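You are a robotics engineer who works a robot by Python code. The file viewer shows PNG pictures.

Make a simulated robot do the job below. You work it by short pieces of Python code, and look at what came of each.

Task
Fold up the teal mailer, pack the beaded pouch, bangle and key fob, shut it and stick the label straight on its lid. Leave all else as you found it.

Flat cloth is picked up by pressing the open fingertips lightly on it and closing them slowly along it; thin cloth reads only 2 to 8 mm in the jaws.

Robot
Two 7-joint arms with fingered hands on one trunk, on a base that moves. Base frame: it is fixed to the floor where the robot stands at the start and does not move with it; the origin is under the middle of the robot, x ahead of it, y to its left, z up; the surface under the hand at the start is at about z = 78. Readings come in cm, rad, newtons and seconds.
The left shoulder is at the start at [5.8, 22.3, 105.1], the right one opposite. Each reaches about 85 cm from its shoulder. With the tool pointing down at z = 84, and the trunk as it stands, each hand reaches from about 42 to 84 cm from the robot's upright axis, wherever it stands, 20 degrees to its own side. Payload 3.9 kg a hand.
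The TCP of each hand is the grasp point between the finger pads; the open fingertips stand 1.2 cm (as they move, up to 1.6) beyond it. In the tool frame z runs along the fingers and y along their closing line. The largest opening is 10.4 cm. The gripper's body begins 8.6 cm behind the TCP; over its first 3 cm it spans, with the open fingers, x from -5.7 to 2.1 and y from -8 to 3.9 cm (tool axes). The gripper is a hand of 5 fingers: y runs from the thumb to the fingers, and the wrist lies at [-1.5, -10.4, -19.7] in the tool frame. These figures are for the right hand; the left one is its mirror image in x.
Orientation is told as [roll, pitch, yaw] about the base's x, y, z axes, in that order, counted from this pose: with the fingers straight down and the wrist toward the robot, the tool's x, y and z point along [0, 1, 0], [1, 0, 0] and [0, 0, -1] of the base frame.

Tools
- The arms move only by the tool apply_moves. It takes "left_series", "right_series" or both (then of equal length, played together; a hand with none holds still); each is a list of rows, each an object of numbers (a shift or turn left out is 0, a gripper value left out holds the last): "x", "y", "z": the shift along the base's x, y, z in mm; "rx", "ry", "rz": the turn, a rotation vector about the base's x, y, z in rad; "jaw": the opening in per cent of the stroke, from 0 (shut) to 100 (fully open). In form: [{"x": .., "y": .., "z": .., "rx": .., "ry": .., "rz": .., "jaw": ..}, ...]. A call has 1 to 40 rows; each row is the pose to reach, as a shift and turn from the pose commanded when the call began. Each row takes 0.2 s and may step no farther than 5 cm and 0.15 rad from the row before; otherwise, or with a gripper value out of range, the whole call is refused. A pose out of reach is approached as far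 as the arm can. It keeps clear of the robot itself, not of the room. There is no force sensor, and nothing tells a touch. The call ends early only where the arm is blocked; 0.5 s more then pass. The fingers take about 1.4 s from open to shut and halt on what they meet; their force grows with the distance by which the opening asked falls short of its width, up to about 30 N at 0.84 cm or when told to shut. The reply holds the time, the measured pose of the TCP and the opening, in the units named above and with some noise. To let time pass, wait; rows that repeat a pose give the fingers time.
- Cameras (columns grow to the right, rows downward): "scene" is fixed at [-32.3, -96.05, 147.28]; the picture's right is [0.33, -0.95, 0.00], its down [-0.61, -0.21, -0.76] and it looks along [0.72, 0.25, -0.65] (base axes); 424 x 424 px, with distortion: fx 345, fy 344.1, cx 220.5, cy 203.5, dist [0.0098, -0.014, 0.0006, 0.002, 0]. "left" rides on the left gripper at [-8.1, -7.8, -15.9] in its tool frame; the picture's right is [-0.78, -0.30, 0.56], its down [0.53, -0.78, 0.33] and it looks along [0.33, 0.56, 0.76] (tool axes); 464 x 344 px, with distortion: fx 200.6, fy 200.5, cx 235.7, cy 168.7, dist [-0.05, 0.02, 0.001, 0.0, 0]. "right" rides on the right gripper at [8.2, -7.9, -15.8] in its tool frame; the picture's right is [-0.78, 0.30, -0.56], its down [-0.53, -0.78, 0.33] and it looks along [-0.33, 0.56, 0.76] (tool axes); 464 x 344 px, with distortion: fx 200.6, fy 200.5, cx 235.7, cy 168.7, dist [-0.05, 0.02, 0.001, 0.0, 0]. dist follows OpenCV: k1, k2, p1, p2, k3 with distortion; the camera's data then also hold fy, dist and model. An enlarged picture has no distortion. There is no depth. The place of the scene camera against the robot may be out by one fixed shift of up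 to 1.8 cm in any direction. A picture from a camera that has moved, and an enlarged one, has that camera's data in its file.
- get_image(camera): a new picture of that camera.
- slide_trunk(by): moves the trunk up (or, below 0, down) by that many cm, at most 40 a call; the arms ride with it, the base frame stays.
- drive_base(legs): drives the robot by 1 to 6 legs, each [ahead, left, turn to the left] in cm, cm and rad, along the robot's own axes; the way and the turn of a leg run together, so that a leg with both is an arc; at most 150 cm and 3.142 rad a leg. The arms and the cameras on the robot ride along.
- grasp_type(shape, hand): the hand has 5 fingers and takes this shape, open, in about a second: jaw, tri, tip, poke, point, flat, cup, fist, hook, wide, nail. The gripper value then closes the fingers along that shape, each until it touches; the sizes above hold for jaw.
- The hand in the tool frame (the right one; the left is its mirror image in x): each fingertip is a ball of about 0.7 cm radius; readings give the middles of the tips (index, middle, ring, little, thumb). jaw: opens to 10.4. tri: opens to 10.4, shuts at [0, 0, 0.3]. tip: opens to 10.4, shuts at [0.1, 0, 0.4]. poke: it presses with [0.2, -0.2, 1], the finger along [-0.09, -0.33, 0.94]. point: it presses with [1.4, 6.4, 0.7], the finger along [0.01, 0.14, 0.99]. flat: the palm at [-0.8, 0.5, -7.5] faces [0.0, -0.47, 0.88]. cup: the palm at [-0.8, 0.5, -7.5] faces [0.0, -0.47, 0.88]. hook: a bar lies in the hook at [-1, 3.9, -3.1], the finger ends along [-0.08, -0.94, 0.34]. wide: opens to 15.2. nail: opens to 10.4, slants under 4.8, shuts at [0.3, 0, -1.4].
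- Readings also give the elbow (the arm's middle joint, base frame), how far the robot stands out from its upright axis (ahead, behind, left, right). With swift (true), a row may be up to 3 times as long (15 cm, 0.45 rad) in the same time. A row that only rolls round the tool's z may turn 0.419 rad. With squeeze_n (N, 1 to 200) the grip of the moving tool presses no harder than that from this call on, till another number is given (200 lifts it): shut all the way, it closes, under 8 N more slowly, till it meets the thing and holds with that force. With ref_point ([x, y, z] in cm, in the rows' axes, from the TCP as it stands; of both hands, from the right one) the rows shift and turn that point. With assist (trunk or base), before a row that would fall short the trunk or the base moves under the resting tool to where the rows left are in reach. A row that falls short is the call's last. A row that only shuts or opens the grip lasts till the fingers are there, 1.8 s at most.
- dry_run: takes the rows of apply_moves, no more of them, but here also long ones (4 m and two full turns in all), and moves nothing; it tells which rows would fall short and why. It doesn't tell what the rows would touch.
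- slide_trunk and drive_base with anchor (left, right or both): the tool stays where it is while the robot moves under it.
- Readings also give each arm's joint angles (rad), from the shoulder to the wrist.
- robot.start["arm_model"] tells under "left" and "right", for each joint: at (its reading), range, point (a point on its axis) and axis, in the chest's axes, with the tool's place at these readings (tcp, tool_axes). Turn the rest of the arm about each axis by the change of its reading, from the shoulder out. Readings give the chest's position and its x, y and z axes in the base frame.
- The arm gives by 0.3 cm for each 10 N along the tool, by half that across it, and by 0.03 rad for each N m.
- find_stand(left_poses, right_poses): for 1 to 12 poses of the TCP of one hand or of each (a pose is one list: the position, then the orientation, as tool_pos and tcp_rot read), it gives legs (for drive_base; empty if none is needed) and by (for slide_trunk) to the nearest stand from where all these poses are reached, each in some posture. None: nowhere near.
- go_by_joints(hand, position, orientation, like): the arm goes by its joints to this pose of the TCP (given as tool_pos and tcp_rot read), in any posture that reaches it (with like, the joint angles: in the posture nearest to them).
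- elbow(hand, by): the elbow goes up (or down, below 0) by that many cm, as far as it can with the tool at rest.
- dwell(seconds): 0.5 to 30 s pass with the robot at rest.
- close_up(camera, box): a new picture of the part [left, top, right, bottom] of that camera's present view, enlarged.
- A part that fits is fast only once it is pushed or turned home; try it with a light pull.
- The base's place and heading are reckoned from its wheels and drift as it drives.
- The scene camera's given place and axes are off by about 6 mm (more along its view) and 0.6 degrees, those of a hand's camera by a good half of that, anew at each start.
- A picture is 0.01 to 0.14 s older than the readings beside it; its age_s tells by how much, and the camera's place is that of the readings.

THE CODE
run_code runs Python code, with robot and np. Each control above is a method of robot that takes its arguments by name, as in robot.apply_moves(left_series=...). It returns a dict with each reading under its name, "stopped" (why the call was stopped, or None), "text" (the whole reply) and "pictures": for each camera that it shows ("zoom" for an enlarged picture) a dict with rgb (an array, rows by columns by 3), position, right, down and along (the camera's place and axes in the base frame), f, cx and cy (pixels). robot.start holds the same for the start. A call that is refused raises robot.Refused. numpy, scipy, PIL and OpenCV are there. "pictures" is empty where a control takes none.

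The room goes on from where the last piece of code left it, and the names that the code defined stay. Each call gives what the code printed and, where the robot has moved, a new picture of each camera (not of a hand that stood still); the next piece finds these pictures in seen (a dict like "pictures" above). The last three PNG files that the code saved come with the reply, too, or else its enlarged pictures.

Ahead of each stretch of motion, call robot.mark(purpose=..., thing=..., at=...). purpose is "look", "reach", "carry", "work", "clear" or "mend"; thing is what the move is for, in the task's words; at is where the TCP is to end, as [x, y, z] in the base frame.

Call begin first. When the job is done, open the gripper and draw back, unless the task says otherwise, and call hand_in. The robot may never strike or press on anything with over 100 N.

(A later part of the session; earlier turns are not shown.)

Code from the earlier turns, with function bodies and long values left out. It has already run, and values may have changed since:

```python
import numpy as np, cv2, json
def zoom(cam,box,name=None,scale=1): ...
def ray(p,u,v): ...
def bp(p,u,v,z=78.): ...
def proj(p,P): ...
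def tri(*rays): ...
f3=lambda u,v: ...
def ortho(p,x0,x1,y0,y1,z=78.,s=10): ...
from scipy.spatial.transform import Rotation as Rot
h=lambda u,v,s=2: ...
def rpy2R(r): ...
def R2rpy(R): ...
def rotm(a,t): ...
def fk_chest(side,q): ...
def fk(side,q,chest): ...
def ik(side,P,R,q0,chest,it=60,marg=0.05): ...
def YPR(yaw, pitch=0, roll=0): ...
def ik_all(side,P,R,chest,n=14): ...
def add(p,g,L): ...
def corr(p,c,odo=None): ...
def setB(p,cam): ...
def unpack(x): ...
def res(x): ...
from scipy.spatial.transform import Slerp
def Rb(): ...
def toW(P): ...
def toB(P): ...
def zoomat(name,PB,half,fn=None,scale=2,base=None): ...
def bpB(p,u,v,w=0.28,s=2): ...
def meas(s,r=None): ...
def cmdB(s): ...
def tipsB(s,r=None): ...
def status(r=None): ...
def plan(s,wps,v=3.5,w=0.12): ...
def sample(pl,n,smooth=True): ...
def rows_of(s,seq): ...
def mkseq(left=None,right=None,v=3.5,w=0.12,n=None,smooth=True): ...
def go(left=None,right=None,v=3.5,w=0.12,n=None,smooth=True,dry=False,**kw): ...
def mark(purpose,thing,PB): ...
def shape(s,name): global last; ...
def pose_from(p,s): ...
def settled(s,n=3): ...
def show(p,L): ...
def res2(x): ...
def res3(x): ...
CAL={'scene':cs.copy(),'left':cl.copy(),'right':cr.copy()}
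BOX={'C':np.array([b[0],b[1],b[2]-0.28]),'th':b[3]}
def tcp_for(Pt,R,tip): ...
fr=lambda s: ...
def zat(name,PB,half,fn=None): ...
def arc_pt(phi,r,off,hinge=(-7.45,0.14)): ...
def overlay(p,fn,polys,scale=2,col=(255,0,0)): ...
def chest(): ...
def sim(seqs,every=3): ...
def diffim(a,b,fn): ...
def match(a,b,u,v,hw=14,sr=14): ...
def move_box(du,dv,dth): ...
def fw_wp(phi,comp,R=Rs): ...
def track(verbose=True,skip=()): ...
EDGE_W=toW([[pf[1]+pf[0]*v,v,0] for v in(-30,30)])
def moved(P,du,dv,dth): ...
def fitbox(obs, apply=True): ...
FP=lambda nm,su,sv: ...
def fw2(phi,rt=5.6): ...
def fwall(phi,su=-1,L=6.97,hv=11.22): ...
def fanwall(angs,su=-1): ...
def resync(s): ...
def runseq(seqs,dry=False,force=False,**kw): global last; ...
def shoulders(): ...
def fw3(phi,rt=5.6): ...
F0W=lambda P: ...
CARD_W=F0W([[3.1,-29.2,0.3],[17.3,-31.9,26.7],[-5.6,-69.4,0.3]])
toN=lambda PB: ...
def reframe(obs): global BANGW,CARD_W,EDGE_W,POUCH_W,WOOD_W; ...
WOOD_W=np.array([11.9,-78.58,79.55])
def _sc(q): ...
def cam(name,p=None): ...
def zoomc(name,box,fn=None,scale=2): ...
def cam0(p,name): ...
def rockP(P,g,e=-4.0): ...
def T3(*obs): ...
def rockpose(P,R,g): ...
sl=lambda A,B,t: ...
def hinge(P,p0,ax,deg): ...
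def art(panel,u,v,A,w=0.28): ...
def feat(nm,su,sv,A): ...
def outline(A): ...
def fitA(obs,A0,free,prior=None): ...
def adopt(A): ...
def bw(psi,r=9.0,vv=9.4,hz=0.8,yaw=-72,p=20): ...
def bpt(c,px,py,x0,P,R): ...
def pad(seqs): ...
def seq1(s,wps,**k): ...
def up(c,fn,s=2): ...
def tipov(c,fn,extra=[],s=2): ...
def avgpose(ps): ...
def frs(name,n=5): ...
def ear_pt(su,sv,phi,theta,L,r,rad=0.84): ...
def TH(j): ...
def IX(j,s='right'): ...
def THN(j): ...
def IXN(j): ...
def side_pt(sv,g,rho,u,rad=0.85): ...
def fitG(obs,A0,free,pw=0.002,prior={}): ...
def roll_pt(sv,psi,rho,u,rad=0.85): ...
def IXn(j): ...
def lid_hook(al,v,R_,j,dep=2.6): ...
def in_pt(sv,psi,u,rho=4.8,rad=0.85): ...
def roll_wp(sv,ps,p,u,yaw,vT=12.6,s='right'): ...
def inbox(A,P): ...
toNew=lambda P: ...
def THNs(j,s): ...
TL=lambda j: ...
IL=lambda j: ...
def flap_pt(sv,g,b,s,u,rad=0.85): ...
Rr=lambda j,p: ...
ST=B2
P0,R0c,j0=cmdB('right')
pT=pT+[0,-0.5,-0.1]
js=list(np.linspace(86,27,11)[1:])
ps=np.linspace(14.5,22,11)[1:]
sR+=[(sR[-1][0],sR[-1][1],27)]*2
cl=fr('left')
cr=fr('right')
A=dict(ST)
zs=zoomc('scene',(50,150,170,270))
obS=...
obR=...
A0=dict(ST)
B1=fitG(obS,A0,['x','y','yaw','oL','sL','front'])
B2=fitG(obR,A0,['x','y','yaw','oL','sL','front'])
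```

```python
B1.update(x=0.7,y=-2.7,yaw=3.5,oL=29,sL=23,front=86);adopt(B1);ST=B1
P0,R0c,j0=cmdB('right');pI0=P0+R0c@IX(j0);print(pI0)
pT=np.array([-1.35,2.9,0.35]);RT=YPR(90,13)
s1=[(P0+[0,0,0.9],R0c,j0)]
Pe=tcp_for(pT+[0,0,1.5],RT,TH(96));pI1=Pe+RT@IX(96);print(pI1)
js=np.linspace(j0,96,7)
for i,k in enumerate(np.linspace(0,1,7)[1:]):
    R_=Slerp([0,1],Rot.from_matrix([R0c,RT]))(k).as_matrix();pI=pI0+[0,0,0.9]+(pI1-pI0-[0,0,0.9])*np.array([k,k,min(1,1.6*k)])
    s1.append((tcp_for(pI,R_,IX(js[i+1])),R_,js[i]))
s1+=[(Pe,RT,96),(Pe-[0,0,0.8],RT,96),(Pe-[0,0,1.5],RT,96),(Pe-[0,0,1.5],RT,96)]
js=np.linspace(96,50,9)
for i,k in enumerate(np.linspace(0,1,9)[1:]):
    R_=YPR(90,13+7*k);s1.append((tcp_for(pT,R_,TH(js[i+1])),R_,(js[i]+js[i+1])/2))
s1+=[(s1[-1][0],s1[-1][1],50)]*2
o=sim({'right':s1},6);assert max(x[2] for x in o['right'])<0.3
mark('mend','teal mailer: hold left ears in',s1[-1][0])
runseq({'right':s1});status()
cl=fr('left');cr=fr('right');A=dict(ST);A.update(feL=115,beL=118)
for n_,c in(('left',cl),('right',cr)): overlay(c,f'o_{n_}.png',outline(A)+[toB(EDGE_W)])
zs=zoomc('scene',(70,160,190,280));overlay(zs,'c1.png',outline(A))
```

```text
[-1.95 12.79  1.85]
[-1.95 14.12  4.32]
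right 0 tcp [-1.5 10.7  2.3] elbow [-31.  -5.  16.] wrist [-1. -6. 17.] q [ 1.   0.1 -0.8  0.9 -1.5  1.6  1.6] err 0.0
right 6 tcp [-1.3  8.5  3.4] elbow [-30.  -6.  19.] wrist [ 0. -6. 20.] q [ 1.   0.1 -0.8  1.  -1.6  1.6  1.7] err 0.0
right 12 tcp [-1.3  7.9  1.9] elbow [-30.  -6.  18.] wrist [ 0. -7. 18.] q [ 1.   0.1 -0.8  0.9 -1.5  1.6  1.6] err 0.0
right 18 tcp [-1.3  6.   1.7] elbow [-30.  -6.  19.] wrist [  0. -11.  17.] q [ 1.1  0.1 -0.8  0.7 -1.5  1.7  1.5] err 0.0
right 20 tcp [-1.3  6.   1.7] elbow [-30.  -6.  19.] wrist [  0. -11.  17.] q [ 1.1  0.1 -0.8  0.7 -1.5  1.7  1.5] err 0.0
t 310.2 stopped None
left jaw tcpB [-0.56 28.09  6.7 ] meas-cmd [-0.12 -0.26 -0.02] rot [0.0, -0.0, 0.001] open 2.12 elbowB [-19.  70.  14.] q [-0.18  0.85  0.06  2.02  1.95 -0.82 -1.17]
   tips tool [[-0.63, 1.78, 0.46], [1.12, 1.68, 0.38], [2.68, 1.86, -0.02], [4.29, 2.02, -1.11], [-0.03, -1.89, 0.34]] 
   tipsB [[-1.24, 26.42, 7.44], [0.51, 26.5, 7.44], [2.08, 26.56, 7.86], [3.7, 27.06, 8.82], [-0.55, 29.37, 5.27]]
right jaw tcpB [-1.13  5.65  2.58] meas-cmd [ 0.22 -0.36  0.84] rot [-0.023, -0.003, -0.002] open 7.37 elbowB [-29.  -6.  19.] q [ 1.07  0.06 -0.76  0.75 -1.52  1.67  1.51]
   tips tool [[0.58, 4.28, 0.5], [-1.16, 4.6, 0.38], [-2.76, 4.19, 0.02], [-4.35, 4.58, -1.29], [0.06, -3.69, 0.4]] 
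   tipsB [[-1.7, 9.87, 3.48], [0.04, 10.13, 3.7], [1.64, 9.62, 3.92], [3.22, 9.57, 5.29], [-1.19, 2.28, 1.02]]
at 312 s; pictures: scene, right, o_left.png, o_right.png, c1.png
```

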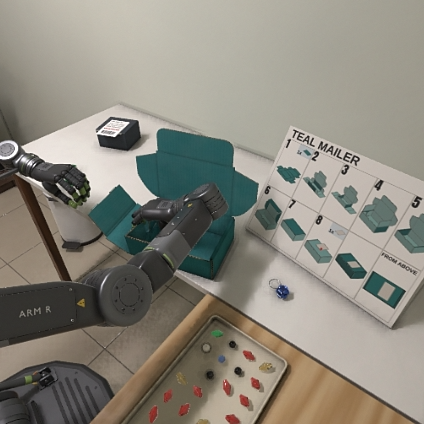

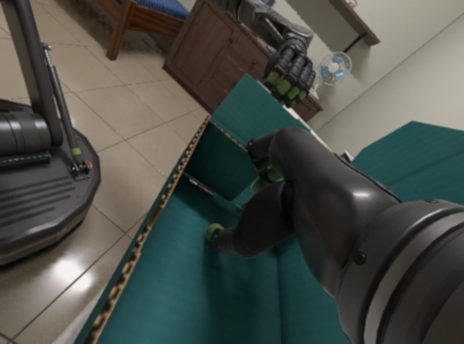

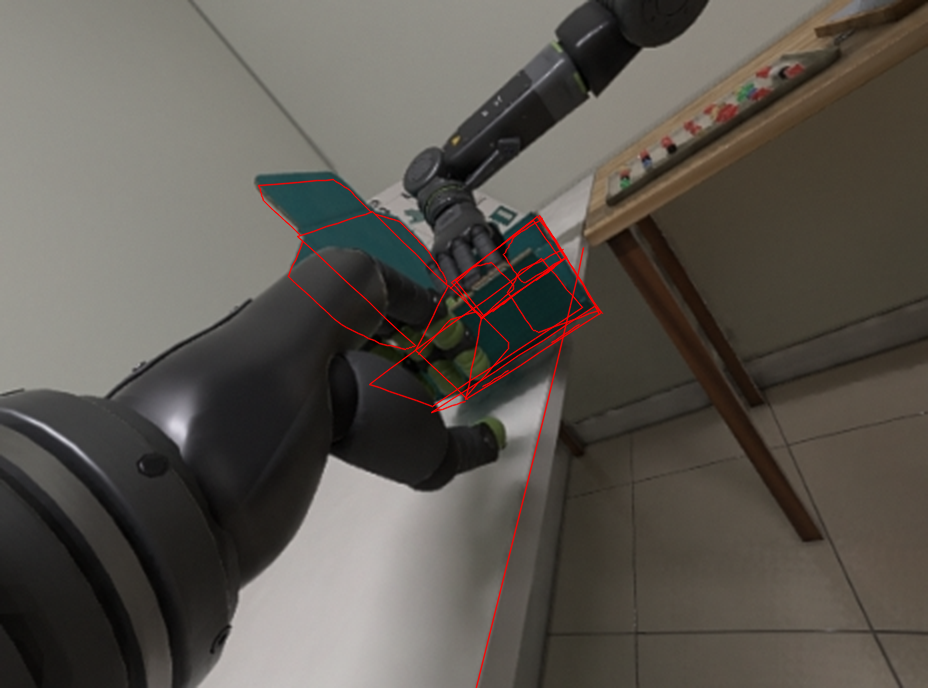

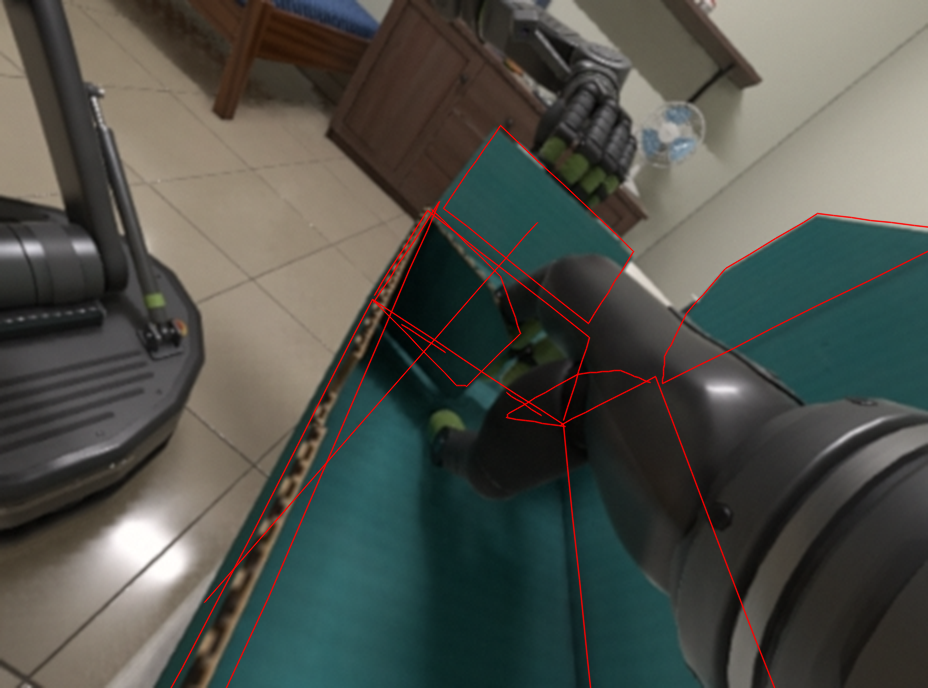

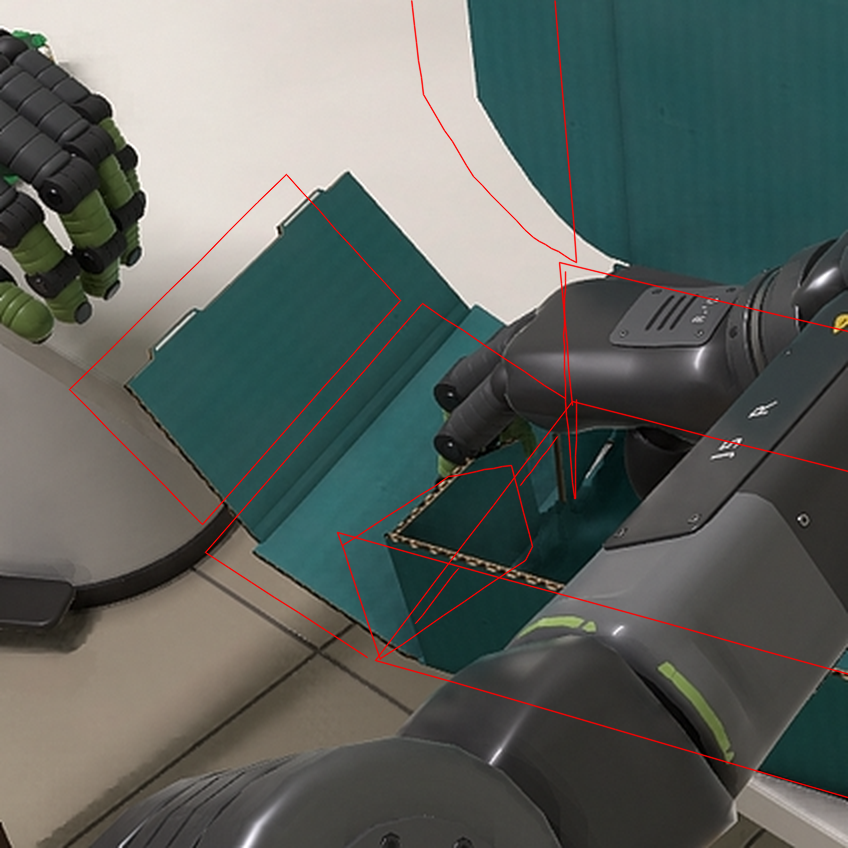

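```python
last=robot.dwell(seconds=0.5);status()
cl=fr('left');cr=fr('right')
for n_,c in(('right',cr),): overlay(c,f'o_{n_}.png',outline(A)+[toB(EDGE_W)])
zs=zoomc('scene',(70,160,190,280));tipov(zs,'c1.png',outline(A))
zl=zoomc('left',(200,80,320,210));tipov(zl,'c2.png',outline(A))
print(last['robot x, y, heading'] if 'robot x, y, heading' in last else [k for k in last])
```

```text
t 312.6 stopped None
left jaw tcpB [-0.51 28.27  6.71] meas-cmd [-0.07 -0.08 -0.01] rot [0.0, -0.0, 0.003] open 2.12 elbowB [-19.  70.  14.] q [-0.18  0.85  0.06  2.02  1.95 -0.82 -1.17]
   tips tool [[-0.63, 1.78, 0.46], [1.12, 1.68, 0.38], [2.68, 1.86, -0.02], [4.29, 2.02, -1.11], [-0.03, -1.89, 0.34]] 
   tipsB [[-1.19, 26.6, 7.45], [0.57, 26.69, 7.45], [2.13, 26.75, 7.87], [3.75, 27.25, 8.83], [-0.51, 29.55, 5.28]]
right jaw tcpB [-1.    6.21  2.43] meas-cmd [0.35 0.2  0.69] rot [-0.005, -0.0, 0.003] open 5.6 elbowB [-29.  -6.  19.] q [ 1.07  0.05 -0.76  0.74 -1.51  1.67  1.5 ]
   tips tool [[0.65, 3.36, 0.38], [-1.12, 3.28, 0.38], [-2.66, 3.32, 0.01], [-4.2, 3.57, -1.16], [0.1, -3.35, 0.3]] 
   tipsB [[-1.66, 9.5, 3.21], [0.11, 9.43, 3.18], [1.65, 9.35, 3.54], [3.19, 9.19, 4.73], [-1.09, 3.16, 1.02]]
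[-20.58, -33.65, -0.56]
at 313 s; pictures: scene, o_right.png, c1.png, c2.png
```

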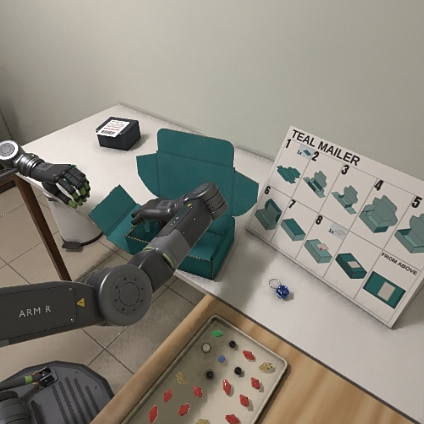

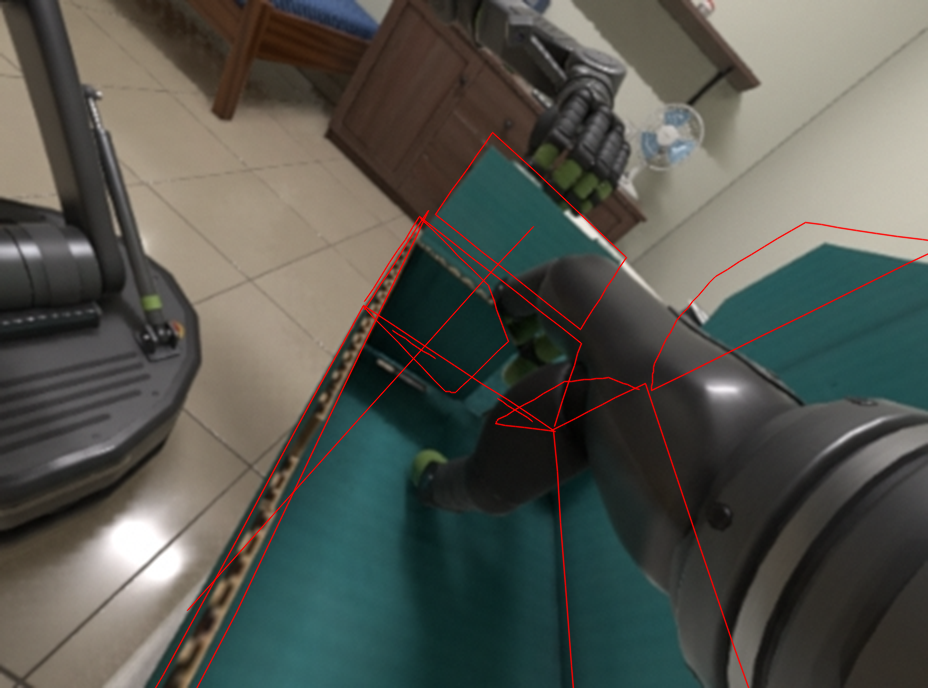

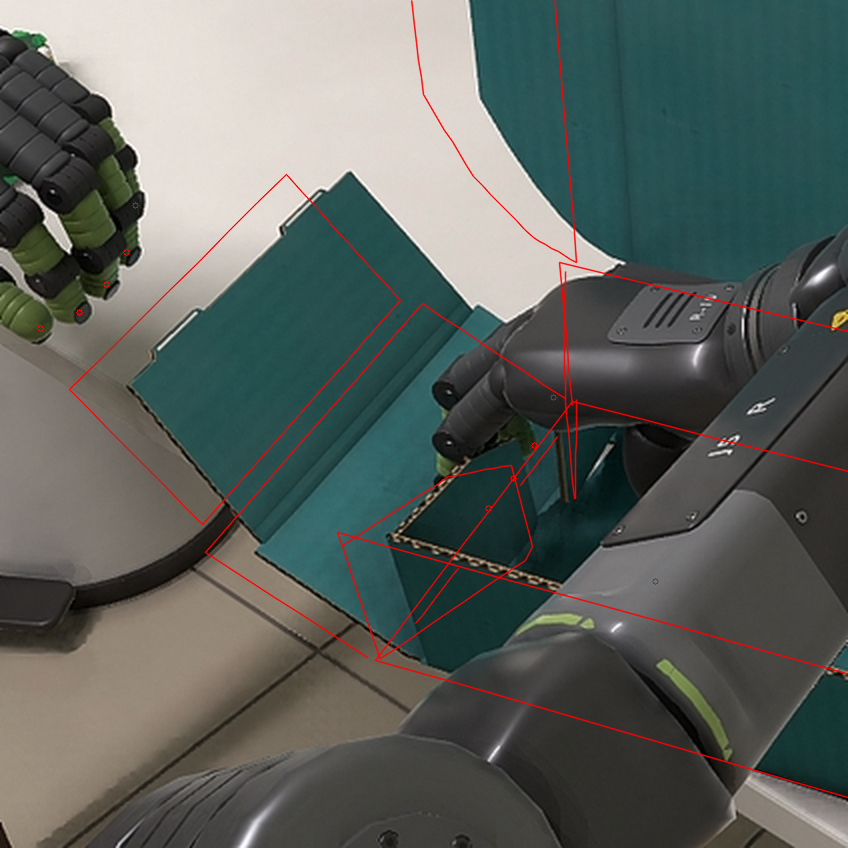

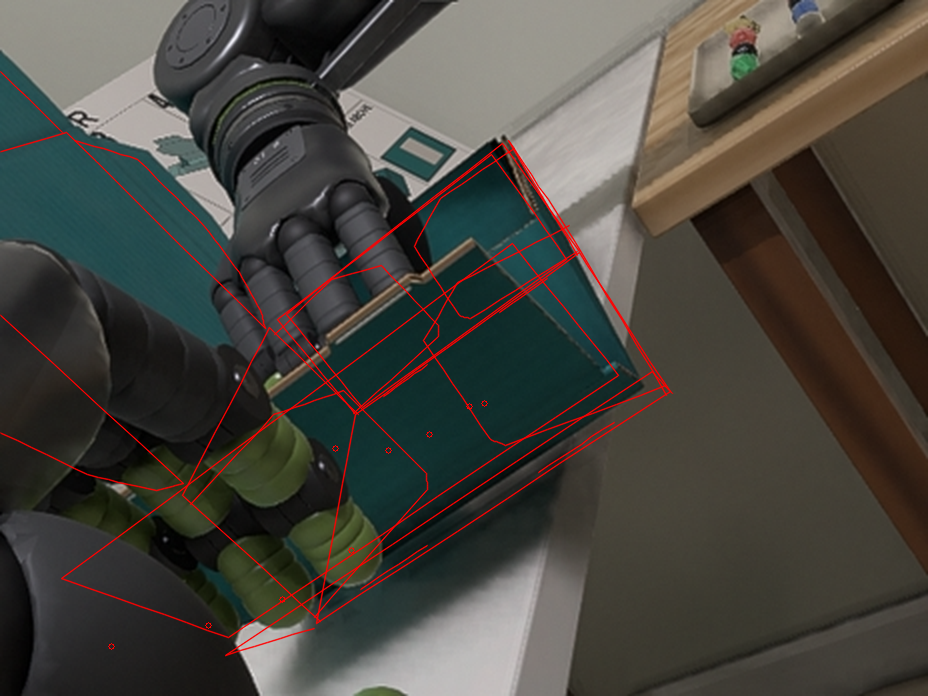

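```python
import inspect
print(ST); print(BOX)
status()
```

```text
{'back': 84, 'front': 86, 'x': 0.0, 'y': 0.0, 'z': 0, 'yaw': 0.0, 'pitch': 0, 'roll': 0, 'lid': 0, 'dL': 0, 'beL': 73, 'oL': 29, 'oR': 90, 'feR': 90, 'beR': 90, 'sR': 90, 'iR': 90, 'feL': 73, 'sL': 23}
{'C': array([ 23.85, -63.79,  78.09]), 'th': np.float64(-0.0029006817447160133)}
t 312.6 stopped None
left jaw tcpB [-0.51 28.27  6.71] meas-cmd [-0.07 -0.08 -0.01] rot [0.0, -0.0, 0.003] open 2.12 elbowB [-19.  70.  14.] q [-0.18  0.85  0.06  2.02  1.95 -0.82 -1.17]
   tips tool [[-0.63, 1.78, 0.46], [1.12, 1.68, 0.38], [2.68, 1.86, -0.02], [4.29, 2.02, -1.11], [-0.03, -1.89, 0.34]] 
   tipsB [[-1.19, 26.6, 7.45], [0.57, 26.69, 7.45], [2.13, 26.75, 7.87], [3.75, 27.25, 8.83], [-0.51, 29.55, 5.28]]
right jaw tcpB [-1.    6.21  2.43] meas-cmd [0.35 0.2  0.69] rot [-0.005, -0.0, 0.003] open 5.6 elbowB [-29.  -6.  19.] q [ 1.07  0.05 -0.76  0.74 -1.51  1.67  1.5 ]
   tips tool [[0.65, 3.36, 0.38], [-1.12, 3.28, 0.38], [-2.66, 3.32, 0.01], [-4.2, 3.57, -1.16], [0.1, -3.35, 0.3]] 
   tipsB [[-1.66, 9.5, 3.21], [0.11, 9.43, 3.18], [1.65, 9.35, 3.54], [3.19, 9.19, 4.73], [-1.09, 3.16, 1.02]]
at 313 s; pictures: none, as the robot has not moved
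```

```python
cl=zoomc('left',[0,0,464,344],'c1.png') if False else None
cl=fr('left');cr=fr('right');cs=fr('scene')
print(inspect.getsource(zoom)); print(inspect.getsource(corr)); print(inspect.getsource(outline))
print({k:(v if k!='rgb' else v.shape) for k,v in cl.items()})
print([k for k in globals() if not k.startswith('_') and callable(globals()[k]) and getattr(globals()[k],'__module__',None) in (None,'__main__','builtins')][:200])
```

```text
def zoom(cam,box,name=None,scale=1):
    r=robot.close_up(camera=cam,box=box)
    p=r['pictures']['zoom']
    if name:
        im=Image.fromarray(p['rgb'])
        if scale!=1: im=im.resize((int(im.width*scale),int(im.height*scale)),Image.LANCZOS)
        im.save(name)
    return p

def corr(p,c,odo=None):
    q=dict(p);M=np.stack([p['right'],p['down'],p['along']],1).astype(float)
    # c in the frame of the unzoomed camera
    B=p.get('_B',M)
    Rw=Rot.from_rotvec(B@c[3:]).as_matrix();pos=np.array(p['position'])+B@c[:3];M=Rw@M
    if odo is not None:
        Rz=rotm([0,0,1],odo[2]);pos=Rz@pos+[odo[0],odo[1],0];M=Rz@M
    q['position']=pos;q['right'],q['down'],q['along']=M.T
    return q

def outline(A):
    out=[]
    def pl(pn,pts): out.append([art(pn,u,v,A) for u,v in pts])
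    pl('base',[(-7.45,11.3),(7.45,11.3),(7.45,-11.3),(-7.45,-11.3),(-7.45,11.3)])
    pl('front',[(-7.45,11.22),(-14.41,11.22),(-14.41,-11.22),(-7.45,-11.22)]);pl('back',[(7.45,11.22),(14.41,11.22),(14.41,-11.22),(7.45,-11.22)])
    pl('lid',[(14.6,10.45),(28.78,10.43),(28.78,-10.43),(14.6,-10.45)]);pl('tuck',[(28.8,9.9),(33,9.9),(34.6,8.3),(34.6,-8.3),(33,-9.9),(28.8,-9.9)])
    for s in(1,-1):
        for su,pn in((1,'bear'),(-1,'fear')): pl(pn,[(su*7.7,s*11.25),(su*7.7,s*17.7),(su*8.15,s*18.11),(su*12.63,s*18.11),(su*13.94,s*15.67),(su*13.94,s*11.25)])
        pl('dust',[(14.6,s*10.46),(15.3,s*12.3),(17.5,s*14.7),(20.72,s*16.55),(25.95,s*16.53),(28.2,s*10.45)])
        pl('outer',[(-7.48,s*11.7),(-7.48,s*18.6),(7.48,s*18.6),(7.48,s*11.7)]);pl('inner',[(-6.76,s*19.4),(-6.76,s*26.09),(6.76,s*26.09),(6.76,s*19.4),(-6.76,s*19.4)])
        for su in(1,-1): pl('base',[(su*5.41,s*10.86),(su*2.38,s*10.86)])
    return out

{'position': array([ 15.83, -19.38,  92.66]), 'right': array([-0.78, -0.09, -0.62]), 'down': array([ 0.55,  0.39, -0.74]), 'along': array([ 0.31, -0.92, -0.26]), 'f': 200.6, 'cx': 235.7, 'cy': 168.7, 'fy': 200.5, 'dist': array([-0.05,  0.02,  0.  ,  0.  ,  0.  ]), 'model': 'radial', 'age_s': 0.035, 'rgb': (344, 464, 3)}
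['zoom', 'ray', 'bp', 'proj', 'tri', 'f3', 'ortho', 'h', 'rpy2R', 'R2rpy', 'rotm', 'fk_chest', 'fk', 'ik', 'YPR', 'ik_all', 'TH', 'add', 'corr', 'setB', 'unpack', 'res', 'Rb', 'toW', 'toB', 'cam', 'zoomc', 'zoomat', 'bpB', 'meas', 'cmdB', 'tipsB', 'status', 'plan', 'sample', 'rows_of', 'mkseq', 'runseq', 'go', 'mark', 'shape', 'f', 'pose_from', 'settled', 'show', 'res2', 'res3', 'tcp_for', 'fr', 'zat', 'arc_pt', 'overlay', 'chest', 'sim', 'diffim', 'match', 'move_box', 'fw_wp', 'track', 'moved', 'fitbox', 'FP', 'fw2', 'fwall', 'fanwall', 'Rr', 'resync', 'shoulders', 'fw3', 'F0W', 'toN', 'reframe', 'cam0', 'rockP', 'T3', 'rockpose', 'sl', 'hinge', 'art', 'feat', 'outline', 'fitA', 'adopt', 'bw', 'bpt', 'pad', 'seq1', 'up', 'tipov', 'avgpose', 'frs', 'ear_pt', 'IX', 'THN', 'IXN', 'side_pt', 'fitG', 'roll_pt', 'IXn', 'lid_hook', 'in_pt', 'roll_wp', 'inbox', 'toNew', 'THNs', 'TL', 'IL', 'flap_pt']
at 313 s; pictures: none, as the robot has not moved
```

```python
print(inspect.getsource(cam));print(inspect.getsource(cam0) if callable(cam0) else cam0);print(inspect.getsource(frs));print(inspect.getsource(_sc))
def CC(c,name):
    q=corr(c,CAL[name]); return _sc(q) if name=='scene' else q
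print(CAL)
zs=zoomc('scene',[120,190,320,390],'zs.png')
A=dict(ST);A.update(y=-1.6,x=0.3,feL=95,beL=95)
overlay(CC(cl,'left'),'o_left.png',outline(A));overlay(CC(cr,'right'),'o_right.png',outline(A));overlay(zs,'o_s.png',outline(A))
```

```text
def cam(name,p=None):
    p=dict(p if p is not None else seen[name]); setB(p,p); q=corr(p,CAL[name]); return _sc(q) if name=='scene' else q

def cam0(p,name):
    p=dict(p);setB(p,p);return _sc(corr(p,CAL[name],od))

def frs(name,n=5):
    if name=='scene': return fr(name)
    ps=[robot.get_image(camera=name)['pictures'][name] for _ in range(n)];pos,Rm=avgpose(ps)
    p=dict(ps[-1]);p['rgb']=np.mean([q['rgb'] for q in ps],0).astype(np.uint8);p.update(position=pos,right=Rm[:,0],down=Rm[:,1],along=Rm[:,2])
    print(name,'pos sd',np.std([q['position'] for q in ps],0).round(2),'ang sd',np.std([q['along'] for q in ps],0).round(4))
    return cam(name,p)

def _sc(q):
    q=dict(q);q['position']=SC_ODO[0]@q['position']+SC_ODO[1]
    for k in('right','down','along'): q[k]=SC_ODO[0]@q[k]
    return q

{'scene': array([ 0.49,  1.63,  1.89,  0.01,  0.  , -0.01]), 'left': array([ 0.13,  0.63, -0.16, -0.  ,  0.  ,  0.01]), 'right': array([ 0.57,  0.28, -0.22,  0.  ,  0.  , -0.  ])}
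at 313 s; pictures: o_left.png, o_right.png, o_s.png
```

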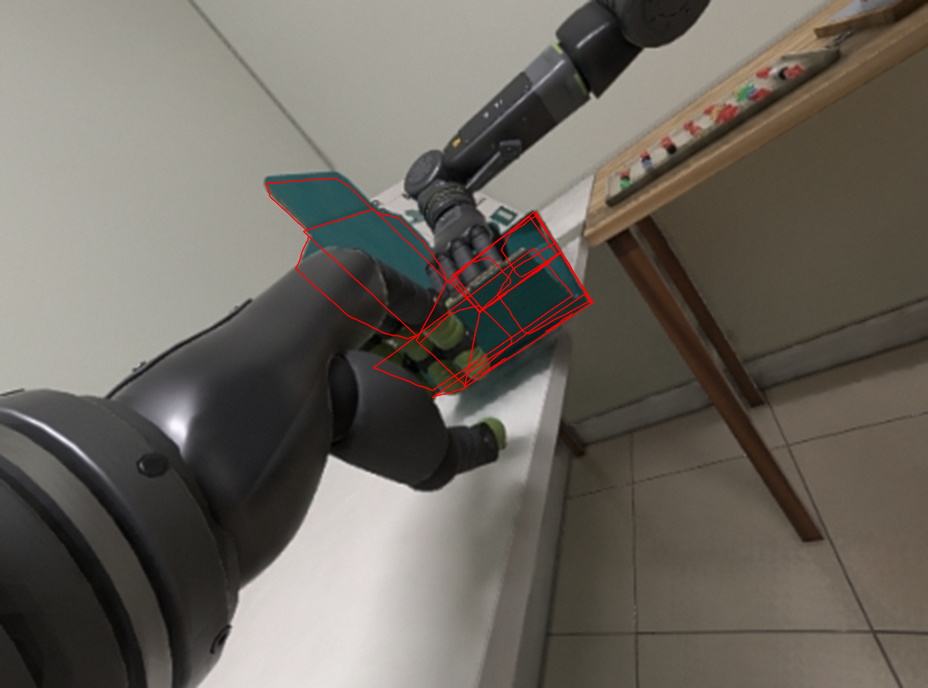

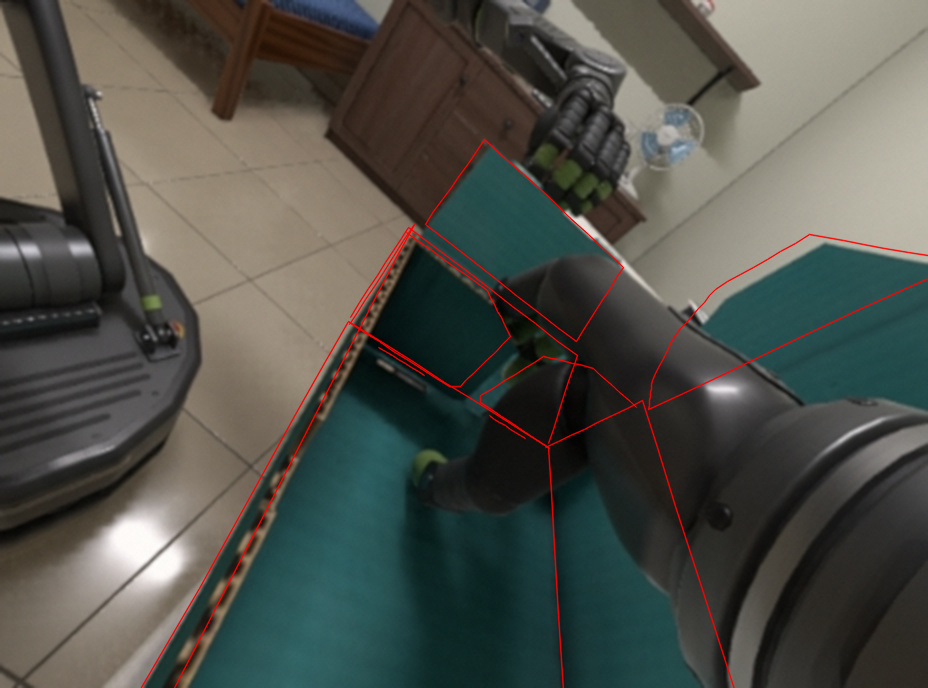

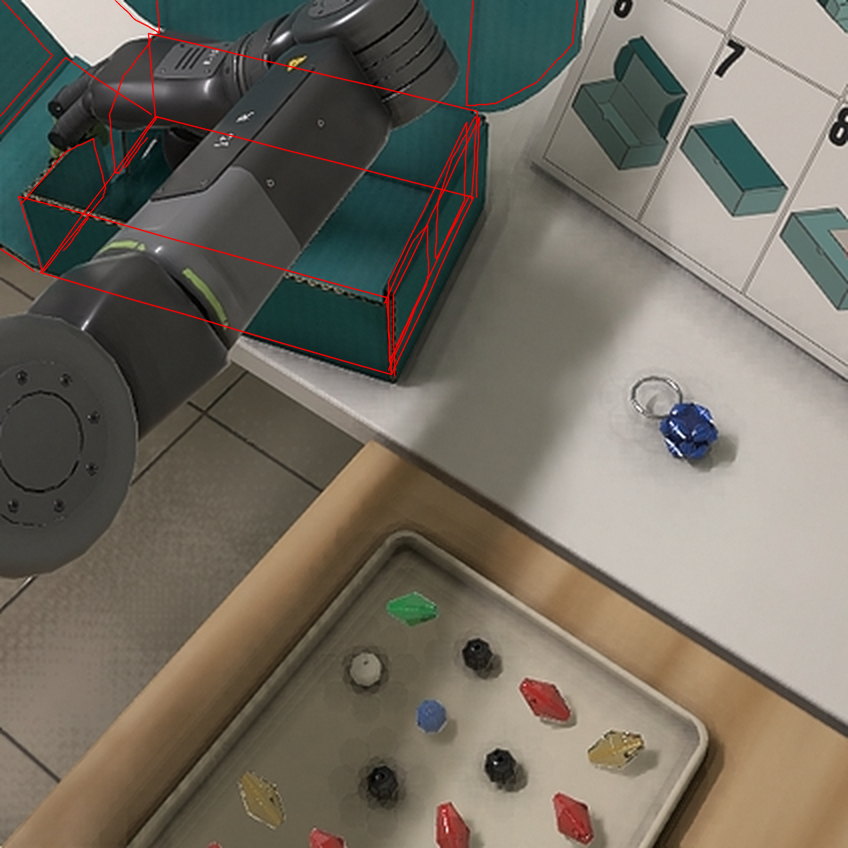

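```python
zs2=zoomc('scene',[60,130,240,310],'zs2.png')
cR=frs('right');cL=frs('left')
up(cR,'c1.png');up(cL,'c2.png')
```

```text
right pos sd [0. 0. 0.] ang sd [0. 0. 0.]
left pos sd [0. 0. 0.] ang sd [0. 0. 0.]
at 313 s; pictures: zs2.png, c1.png, c2.png
```

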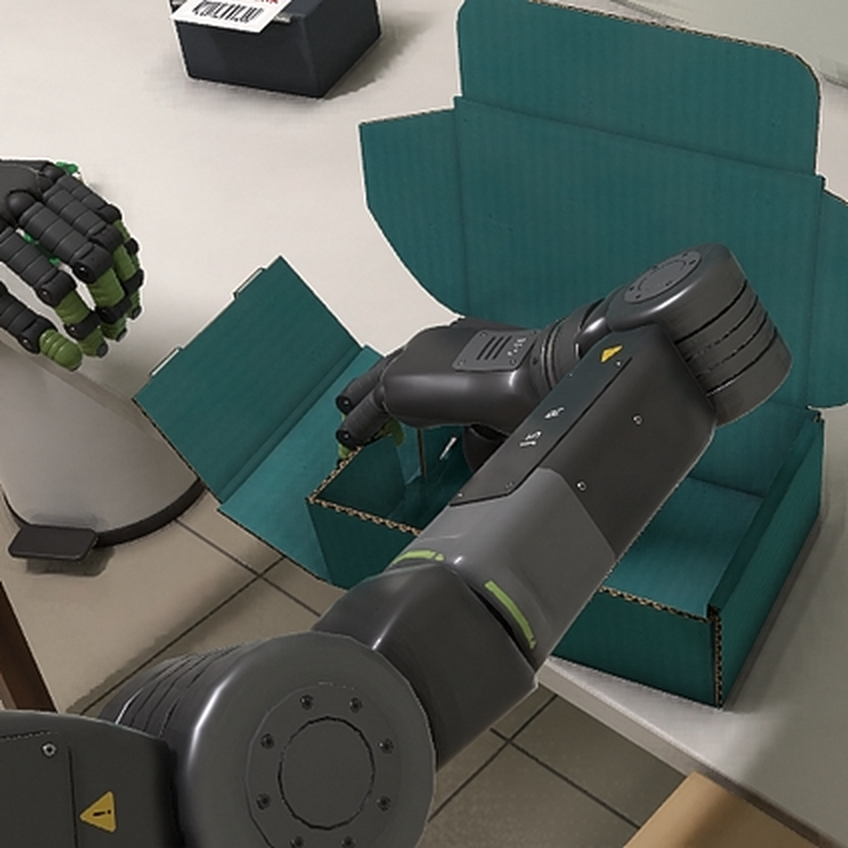

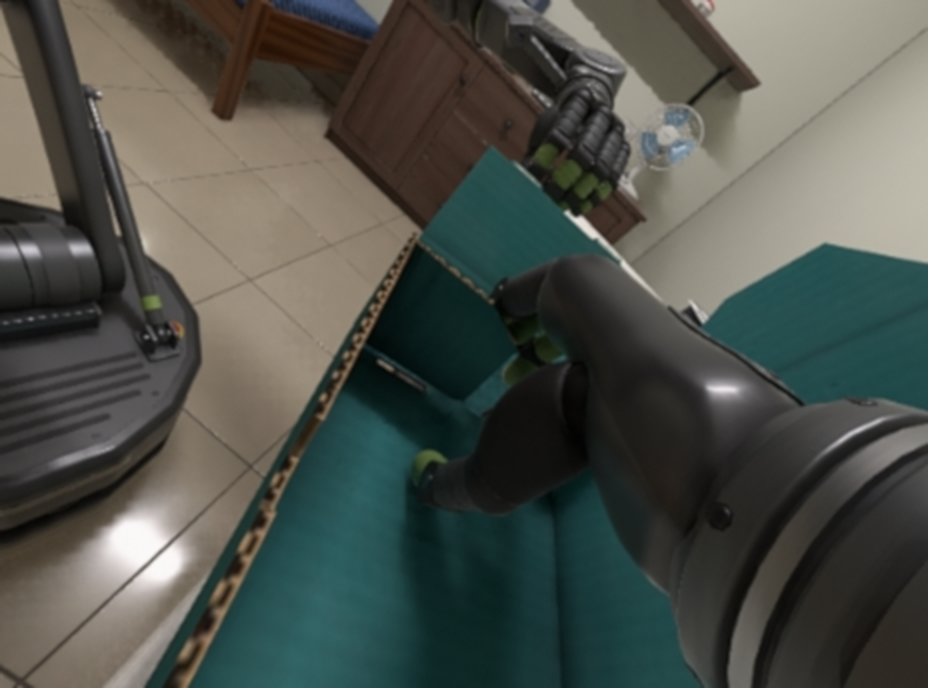

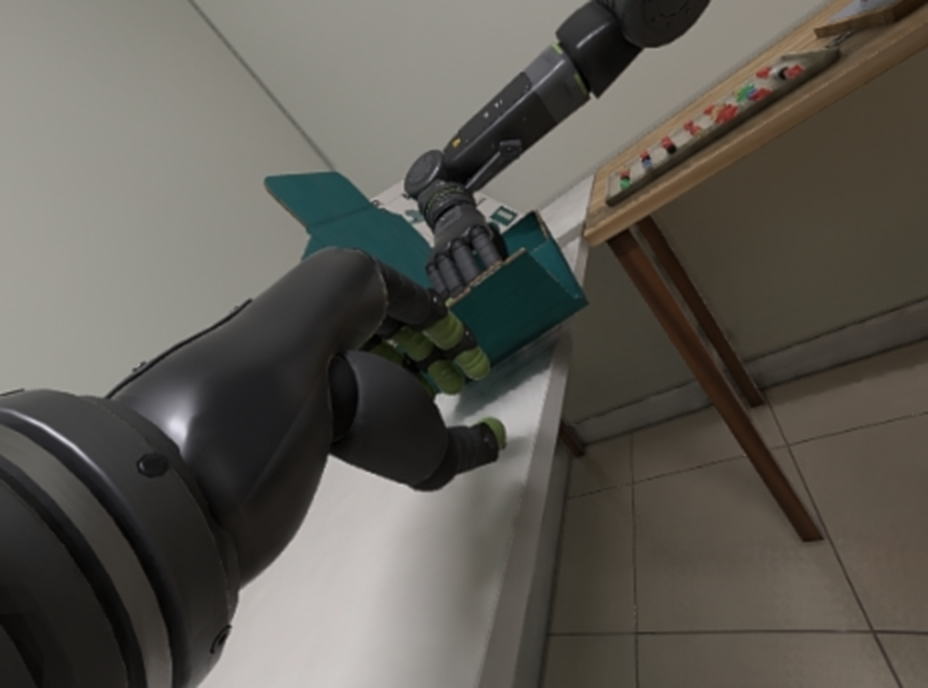

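```python
obsS=[(zs2,'inner',-6.76,26.09,.14,134,400),(zs2,'inner',6.76,26.09,.14,281,255),(zs2,'outer',-7.48,18.6,.14,219,511),(zs2,'front',-14.41,11.22,.14,307,499),(zs2,'base',-7.5,11.4,0,331,584),(zs2,'front',-14.41,-11.22,.14,714,618),(zs2,'base',-7.55,-11.7,0,722,708),(zs2,'dust',25.95,16.53,.14,361,125),(zs2,'dust',20.72,16.55,.14,367,208),(zs2,'lid',28.78,10.43,.14,456,97),(zs2,'lid',28.78,-10.43,.14,823,177)]
obsR=[(cR,'inner',-6.76,26.09,.14,492,148),(cR,'front',-14.41,11.22,.14,417,233),(cR,'dust',20.72,16.55,.14,826,243),(cR,'base',-5.41,10.86,.28,378,361),(cR,'base',-2.38,10.86,.28,428,390)]
obsL=[(cL,'inner',-6.76,26.09,.14,524,250),(cL,'outer',-7.48,18.6,0,587,303),(cL,'front',-14.41,-11.22,.14,535,211)]
A0=dict(ST);A0.update(y=-1.6,x=.3)
As=fitG(obsS,A0,['x','y','yaw','oL','sL','back','front','z'],prior={'z':0.2})
Ar=fitG(obsR,As|{'z':0},['x','y'])
Al=fitG(obsL,As|{'z':0},['x','y'])
Aa=fitG(obsS+obsR+obsL,A0,['x','y','yaw','oL','sL','back'])
```

```text
{'x': 0.44, 'y': -1.87, 'yaw': -1.24, 'oL': 28.71, 'sL': 27.02, 'back': 84.34, 'front': 86.59, 'z': -0.15} res [0.09 0.08 0.02 0.05 0.11 0.13 0.1  0.07 0.13 0.1  0.02]
{'x': 0.41, 'y': -2.58} res [0.05 0.11 5.63 0.08 0.1 ]
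{'x': 0.33, 'y': -1.16} res [0.1  0.27 0.27]
{'x': 0.44, 'y': -1.99, 'yaw': -1.15, 'oL': 26.83, 'sL': 29.82, 'back': 85.06} res [0.18 0.11 0.05 0.1  0.08 0.02 0.24 0.1  0.14 0.15 0.02 0.08 0.16 6.05 0.4  0.4  0.09 0.36 0.18]
at 313 s; pictures: none, as the robot has not moved
```

```python
A=dict(As);A['z']=0;adopt(A);ST.update({k:A[k] for k in('oL','sL','back','front')});ST['feL']=ST['beL']=96
status()
print('card',toB(CARD_W).round(1) if np.ndim(CARD_W)>0 else CARD_W);print('wood',toB(WOOD_W).round(1));print('edge',toB(EDGE_W).round(1))
Rl=YPR(-88,38);j=20;u=-2.4
wps=[(tcp_for([u,22.0,4.6],Rl,IX(j,'left')),Rl,j,1.6),(tcp_for([u,18.6,4.3],Rl,IX(j,'left')),Rl,j,1.0),(tcp_for([u,15.5,4.7],Rl,IX(j,'left')),Rl,j,0.9),(tcp_for(side_pt(1,82,5.3,u),Rl,IX(j,'left')),Rl,j,0.6)]
sq={'left':seq1('left',wps)}
o=sim(sq,4);runseq(sq,dry=True)
```

```text
t 312.6 stopped None
left jaw tcpB [-1.6  30.11  6.71] meas-cmd [-0.07 -0.08 -0.01] rot [0.0, -0.0, 0.003] open 2.12 elbowB [-21.  72.  14.] q [-0.18  0.85  0.06  2.02  1.95 -0.82 -1.17]
   tips tool [[-0.63, 1.78, 0.46], [1.12, 1.68, 0.38], [2.68, 1.86, -0.02], [4.29, 2.02, -1.11], [-0.03, -1.89, 0.34]] 
   tipsB [[-2.24, 28.43, 7.45], [-0.49, 28.55, 7.45], [1.07, 28.64, 7.87], [2.69, 29.18, 8.83], [-1.62, 31.39, 5.28]]
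right jaw tcpB [-1.61  8.04  2.43] meas-cmd [0.35 0.21 0.69] rot [-0.005, -0.0, 0.003] open 5.6 elbowB [-30.  -5.  19.] q [ 1.07  0.05 -0.76  0.74 -1.51  1.67  1.5 ]
   tips tool [[0.65, 3.36, 0.38], [-1.12, 3.28, 0.38], [-2.66, 3.32, 0.01], [-4.2, 3.57, -1.16], [0.1, -3.35, 0.3]] 
   tipsB [[-2.34, 11.32, 3.21], [-0.57, 11.29, 3.18], [0.97, 11.24, 3.54], [2.52, 11.12, 4.73], [-1.63, 4.99, 1.02]]
card [[ 11.7 -13.9   0.3]
 [ 24.9 -19.8  26.7]
 [ -5.9 -51.1   0.3]]
wood [-12.1 -12.2   1.5]
edge [[-10.4 -10.1   0. ]
 [  5.6  47.8   0. ]]
left 0 tcp [-1.6 29.4  6.3] elbow [-21.  72.  14.] wrist [-0. 50. 15.] q [-0.1  0.8  0.   2.   1.9 -0.8 -1.2] err 0.0
left 4 tcp [-1.9 23.8  3.9] elbow [-20.  68.  11.] wrist [-1. 44. 13.] q [ 0.   0.8 -0.2  2.   1.7 -0.7 -1.1] err 0.0
left 8 tcp [-1.9 20.   3.5] elbow [-18.  65.  10.] wrist [-1. 40. 13.] q [ 0.1  0.7 -0.3  1.9  1.6 -0.7 -1. ] err 0.0
left 12 tcp [-1.9 16.7  4. ] elbow [-17.  63.   9.] wrist [-1. 37. 13.] q [ 0.2  0.6 -0.4  1.9  1.5 -0.6 -0.8] err 0.0
left 16 tcp [-1.9 14.8  4.5] elbow [-16.  61.   9.] wrist [-1. 35. 14.] q [ 0.3  0.6 -0.4  1.9  1.4 -0.7 -0.8] err 0.0
DRY 17 every row is in reach
at 313 s; pictures: scene
```

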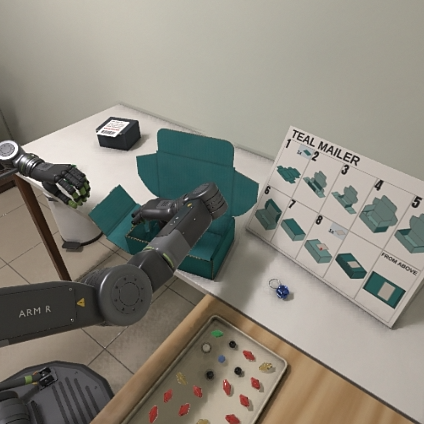

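```python
mark('work','left side wall of the teal mailer',sq['left'][-1][0])
r=runseq(sq);status()
zs=zoomc('scene',[70,130,250,310],'zs.png');cR=frs('right');cL=frs('left');up(cR,'c1.png');up(cL,'c2.png')
```

```text
t 316.5 stopped None
left jaw tcpB [-1.88 15.07  4.78] meas-cmd [-0.02  0.27  0.29] rot [-0.01, -0.006, 0.006] open 2.0 elbowB [-17.  61.   9.] q [ 0.24  0.62 -0.41  1.92  1.43 -0.64 -0.8 ]
   tips tool [[-0.63, 1.78, 0.46], [1.05, 1.21, 0.19], [2.68, 1.86, -0.02], [4.29, 2.02, -1.11], [-0.03, -1.89, 0.34]] 
   tipsB [[-2.45, 13.36, 5.53], [-0.79, 14.05, 5.4], [0.85, 13.74, 5.97], [2.43, 14.36, 6.93], [-1.95, 16.33, 3.34]]
right jaw tcpB [-1.72  7.47  2.52] meas-cmd [ 0.23 -0.36  0.78] rot [0.013, -0.004, -0.005] open 4.87 elbowB [-30.  -4.  19.] q [ 1.07  0.06 -0.75  0.72 -1.5   1.68  1.48]
   tips tool [[0.53, 3.19, 0.31], [-1.13, 2.53, 0.34], [-2.66, 3.32, 0.01], [-4.26, 3.63, -1.18], [0.02, -3.11, 0.29]] 
   tipsB [[-2.31, 10.55, 3.36], [-0.64, 9.97, 3.11], [0.88, 10.62, 3.7], [2.47, 10.52, 4.93], [-1.69, 4.66, 1.15]]
right pos sd [0. 0. 0.] ang sd [0. 0. 0.]
left pos sd [0. 0. 0.] ang sd [0. 0. 0.]
at 317 s; pictures: scene, right, left, zs.png, c1.png, c2.png
```

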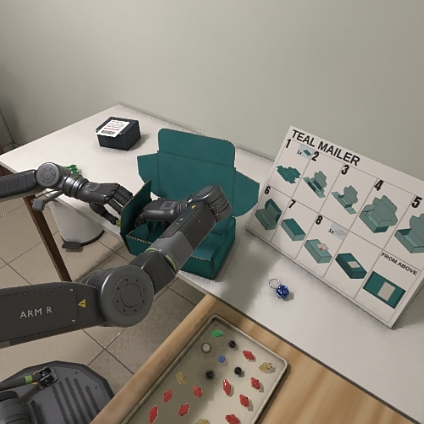

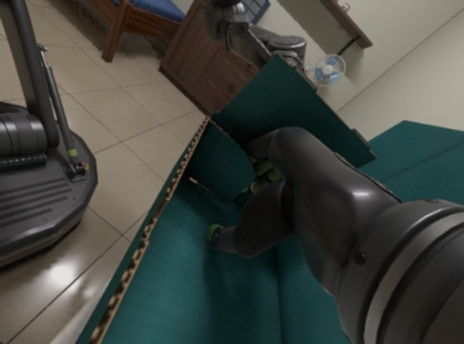

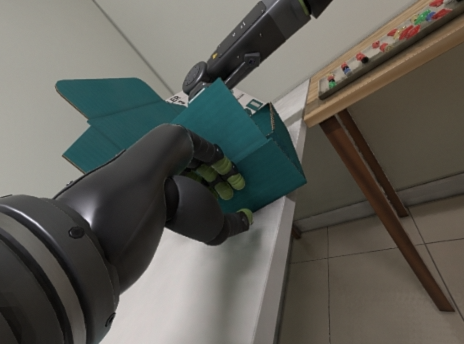

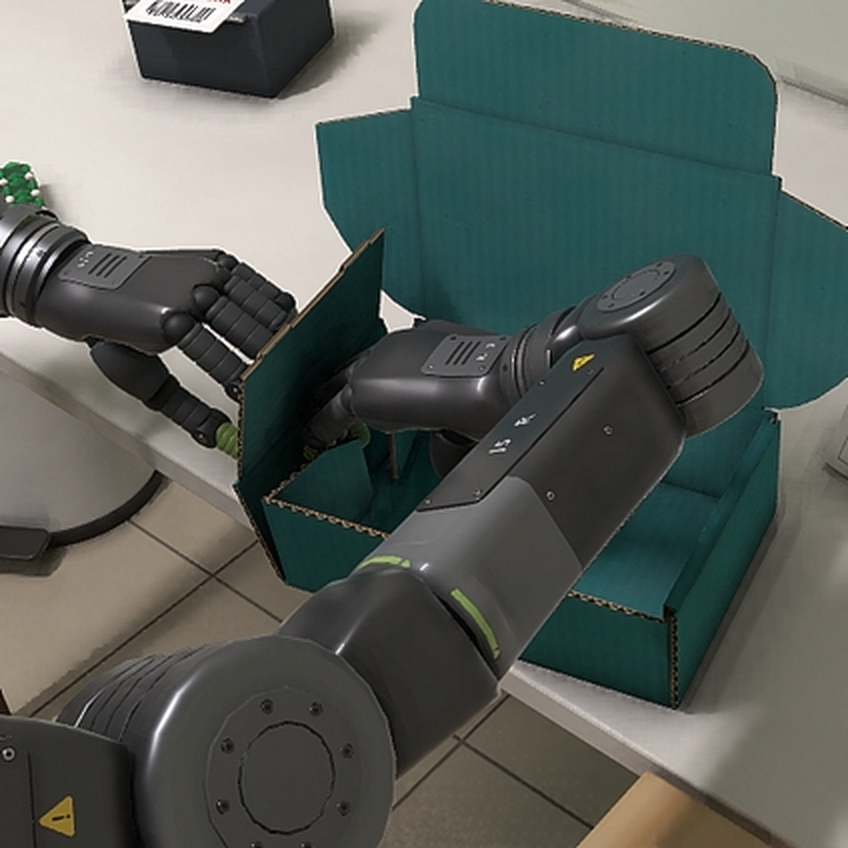

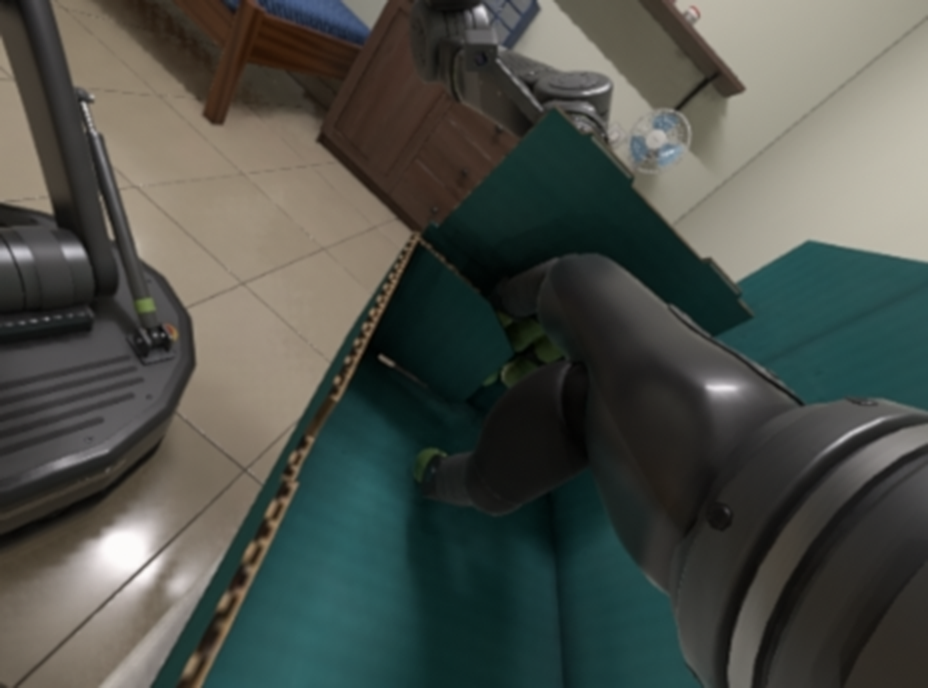

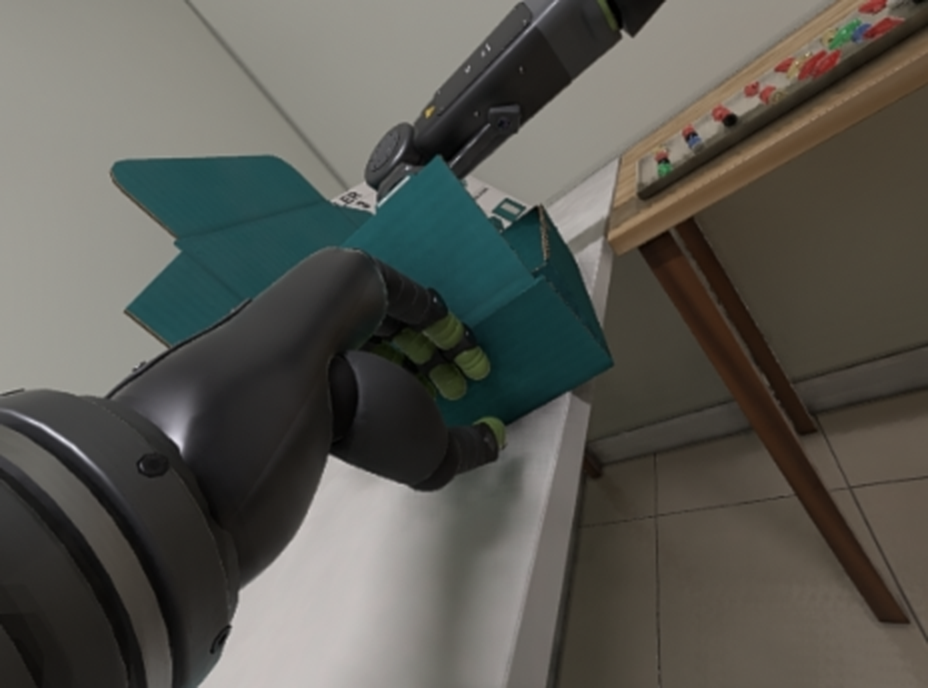

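```python
obsS=[(zs,'inner',-6.76,26.09,.14,246,370),(zs,'inner',6.76,26.09,.14,383,228),(zs,'outer',-7.48,18.6,.14,236,484),(zs,'front',-14.41,11.22,.14,263,499),(zs,'base',-7.5,11.4,0,286,584),(zs,'front',-14.41,-11.22,.14,669,618),(zs,'base',-7.55,-11.7,0,677,708),(zs,'dust',25.95,16.53,.14,317,125),(zs,'lid',28.78,10.43,.14,412,97),(zs,'lid',28.78,-10.43,.14,780,177)]
A0=dict(ST);A0.update(oL=78,sL=27)
As=fitG(obsS,A0,['x','y','yaw','oL','sL','back','front','z'],prior={'z':0.2})
obsL=[(cL,'inner',-6.76,26.09,.14,439,155),(cL,'outer',-7.48,18.6,0,543,277),(cL,'outer',-7.48,11.7,0,613,366),(cL,'front',-14.41,-11.22,.14,541,205)]
Al=fitG(obsL,As|{'z':0},['x','y','oL','sL'])
```

```text
{'x': 0.09, 'y': -0.17, 'yaw': -0.33, 'oL': 77.22, 'sL': 24.72, 'back': 84.69, 'front': 85.83, 'z': -0.07} res [0.31 0.02 0.04 0.08 0.07 0.13 0.12 0.14 0.06 0.04]
{'x': -0.18, 'y': -0.71, 'oL': 78.66, 'sL': 25.28} res [0.04 0.08 0.02 0.16]
at 317 s; pictures: none, as the robot has not moved
```

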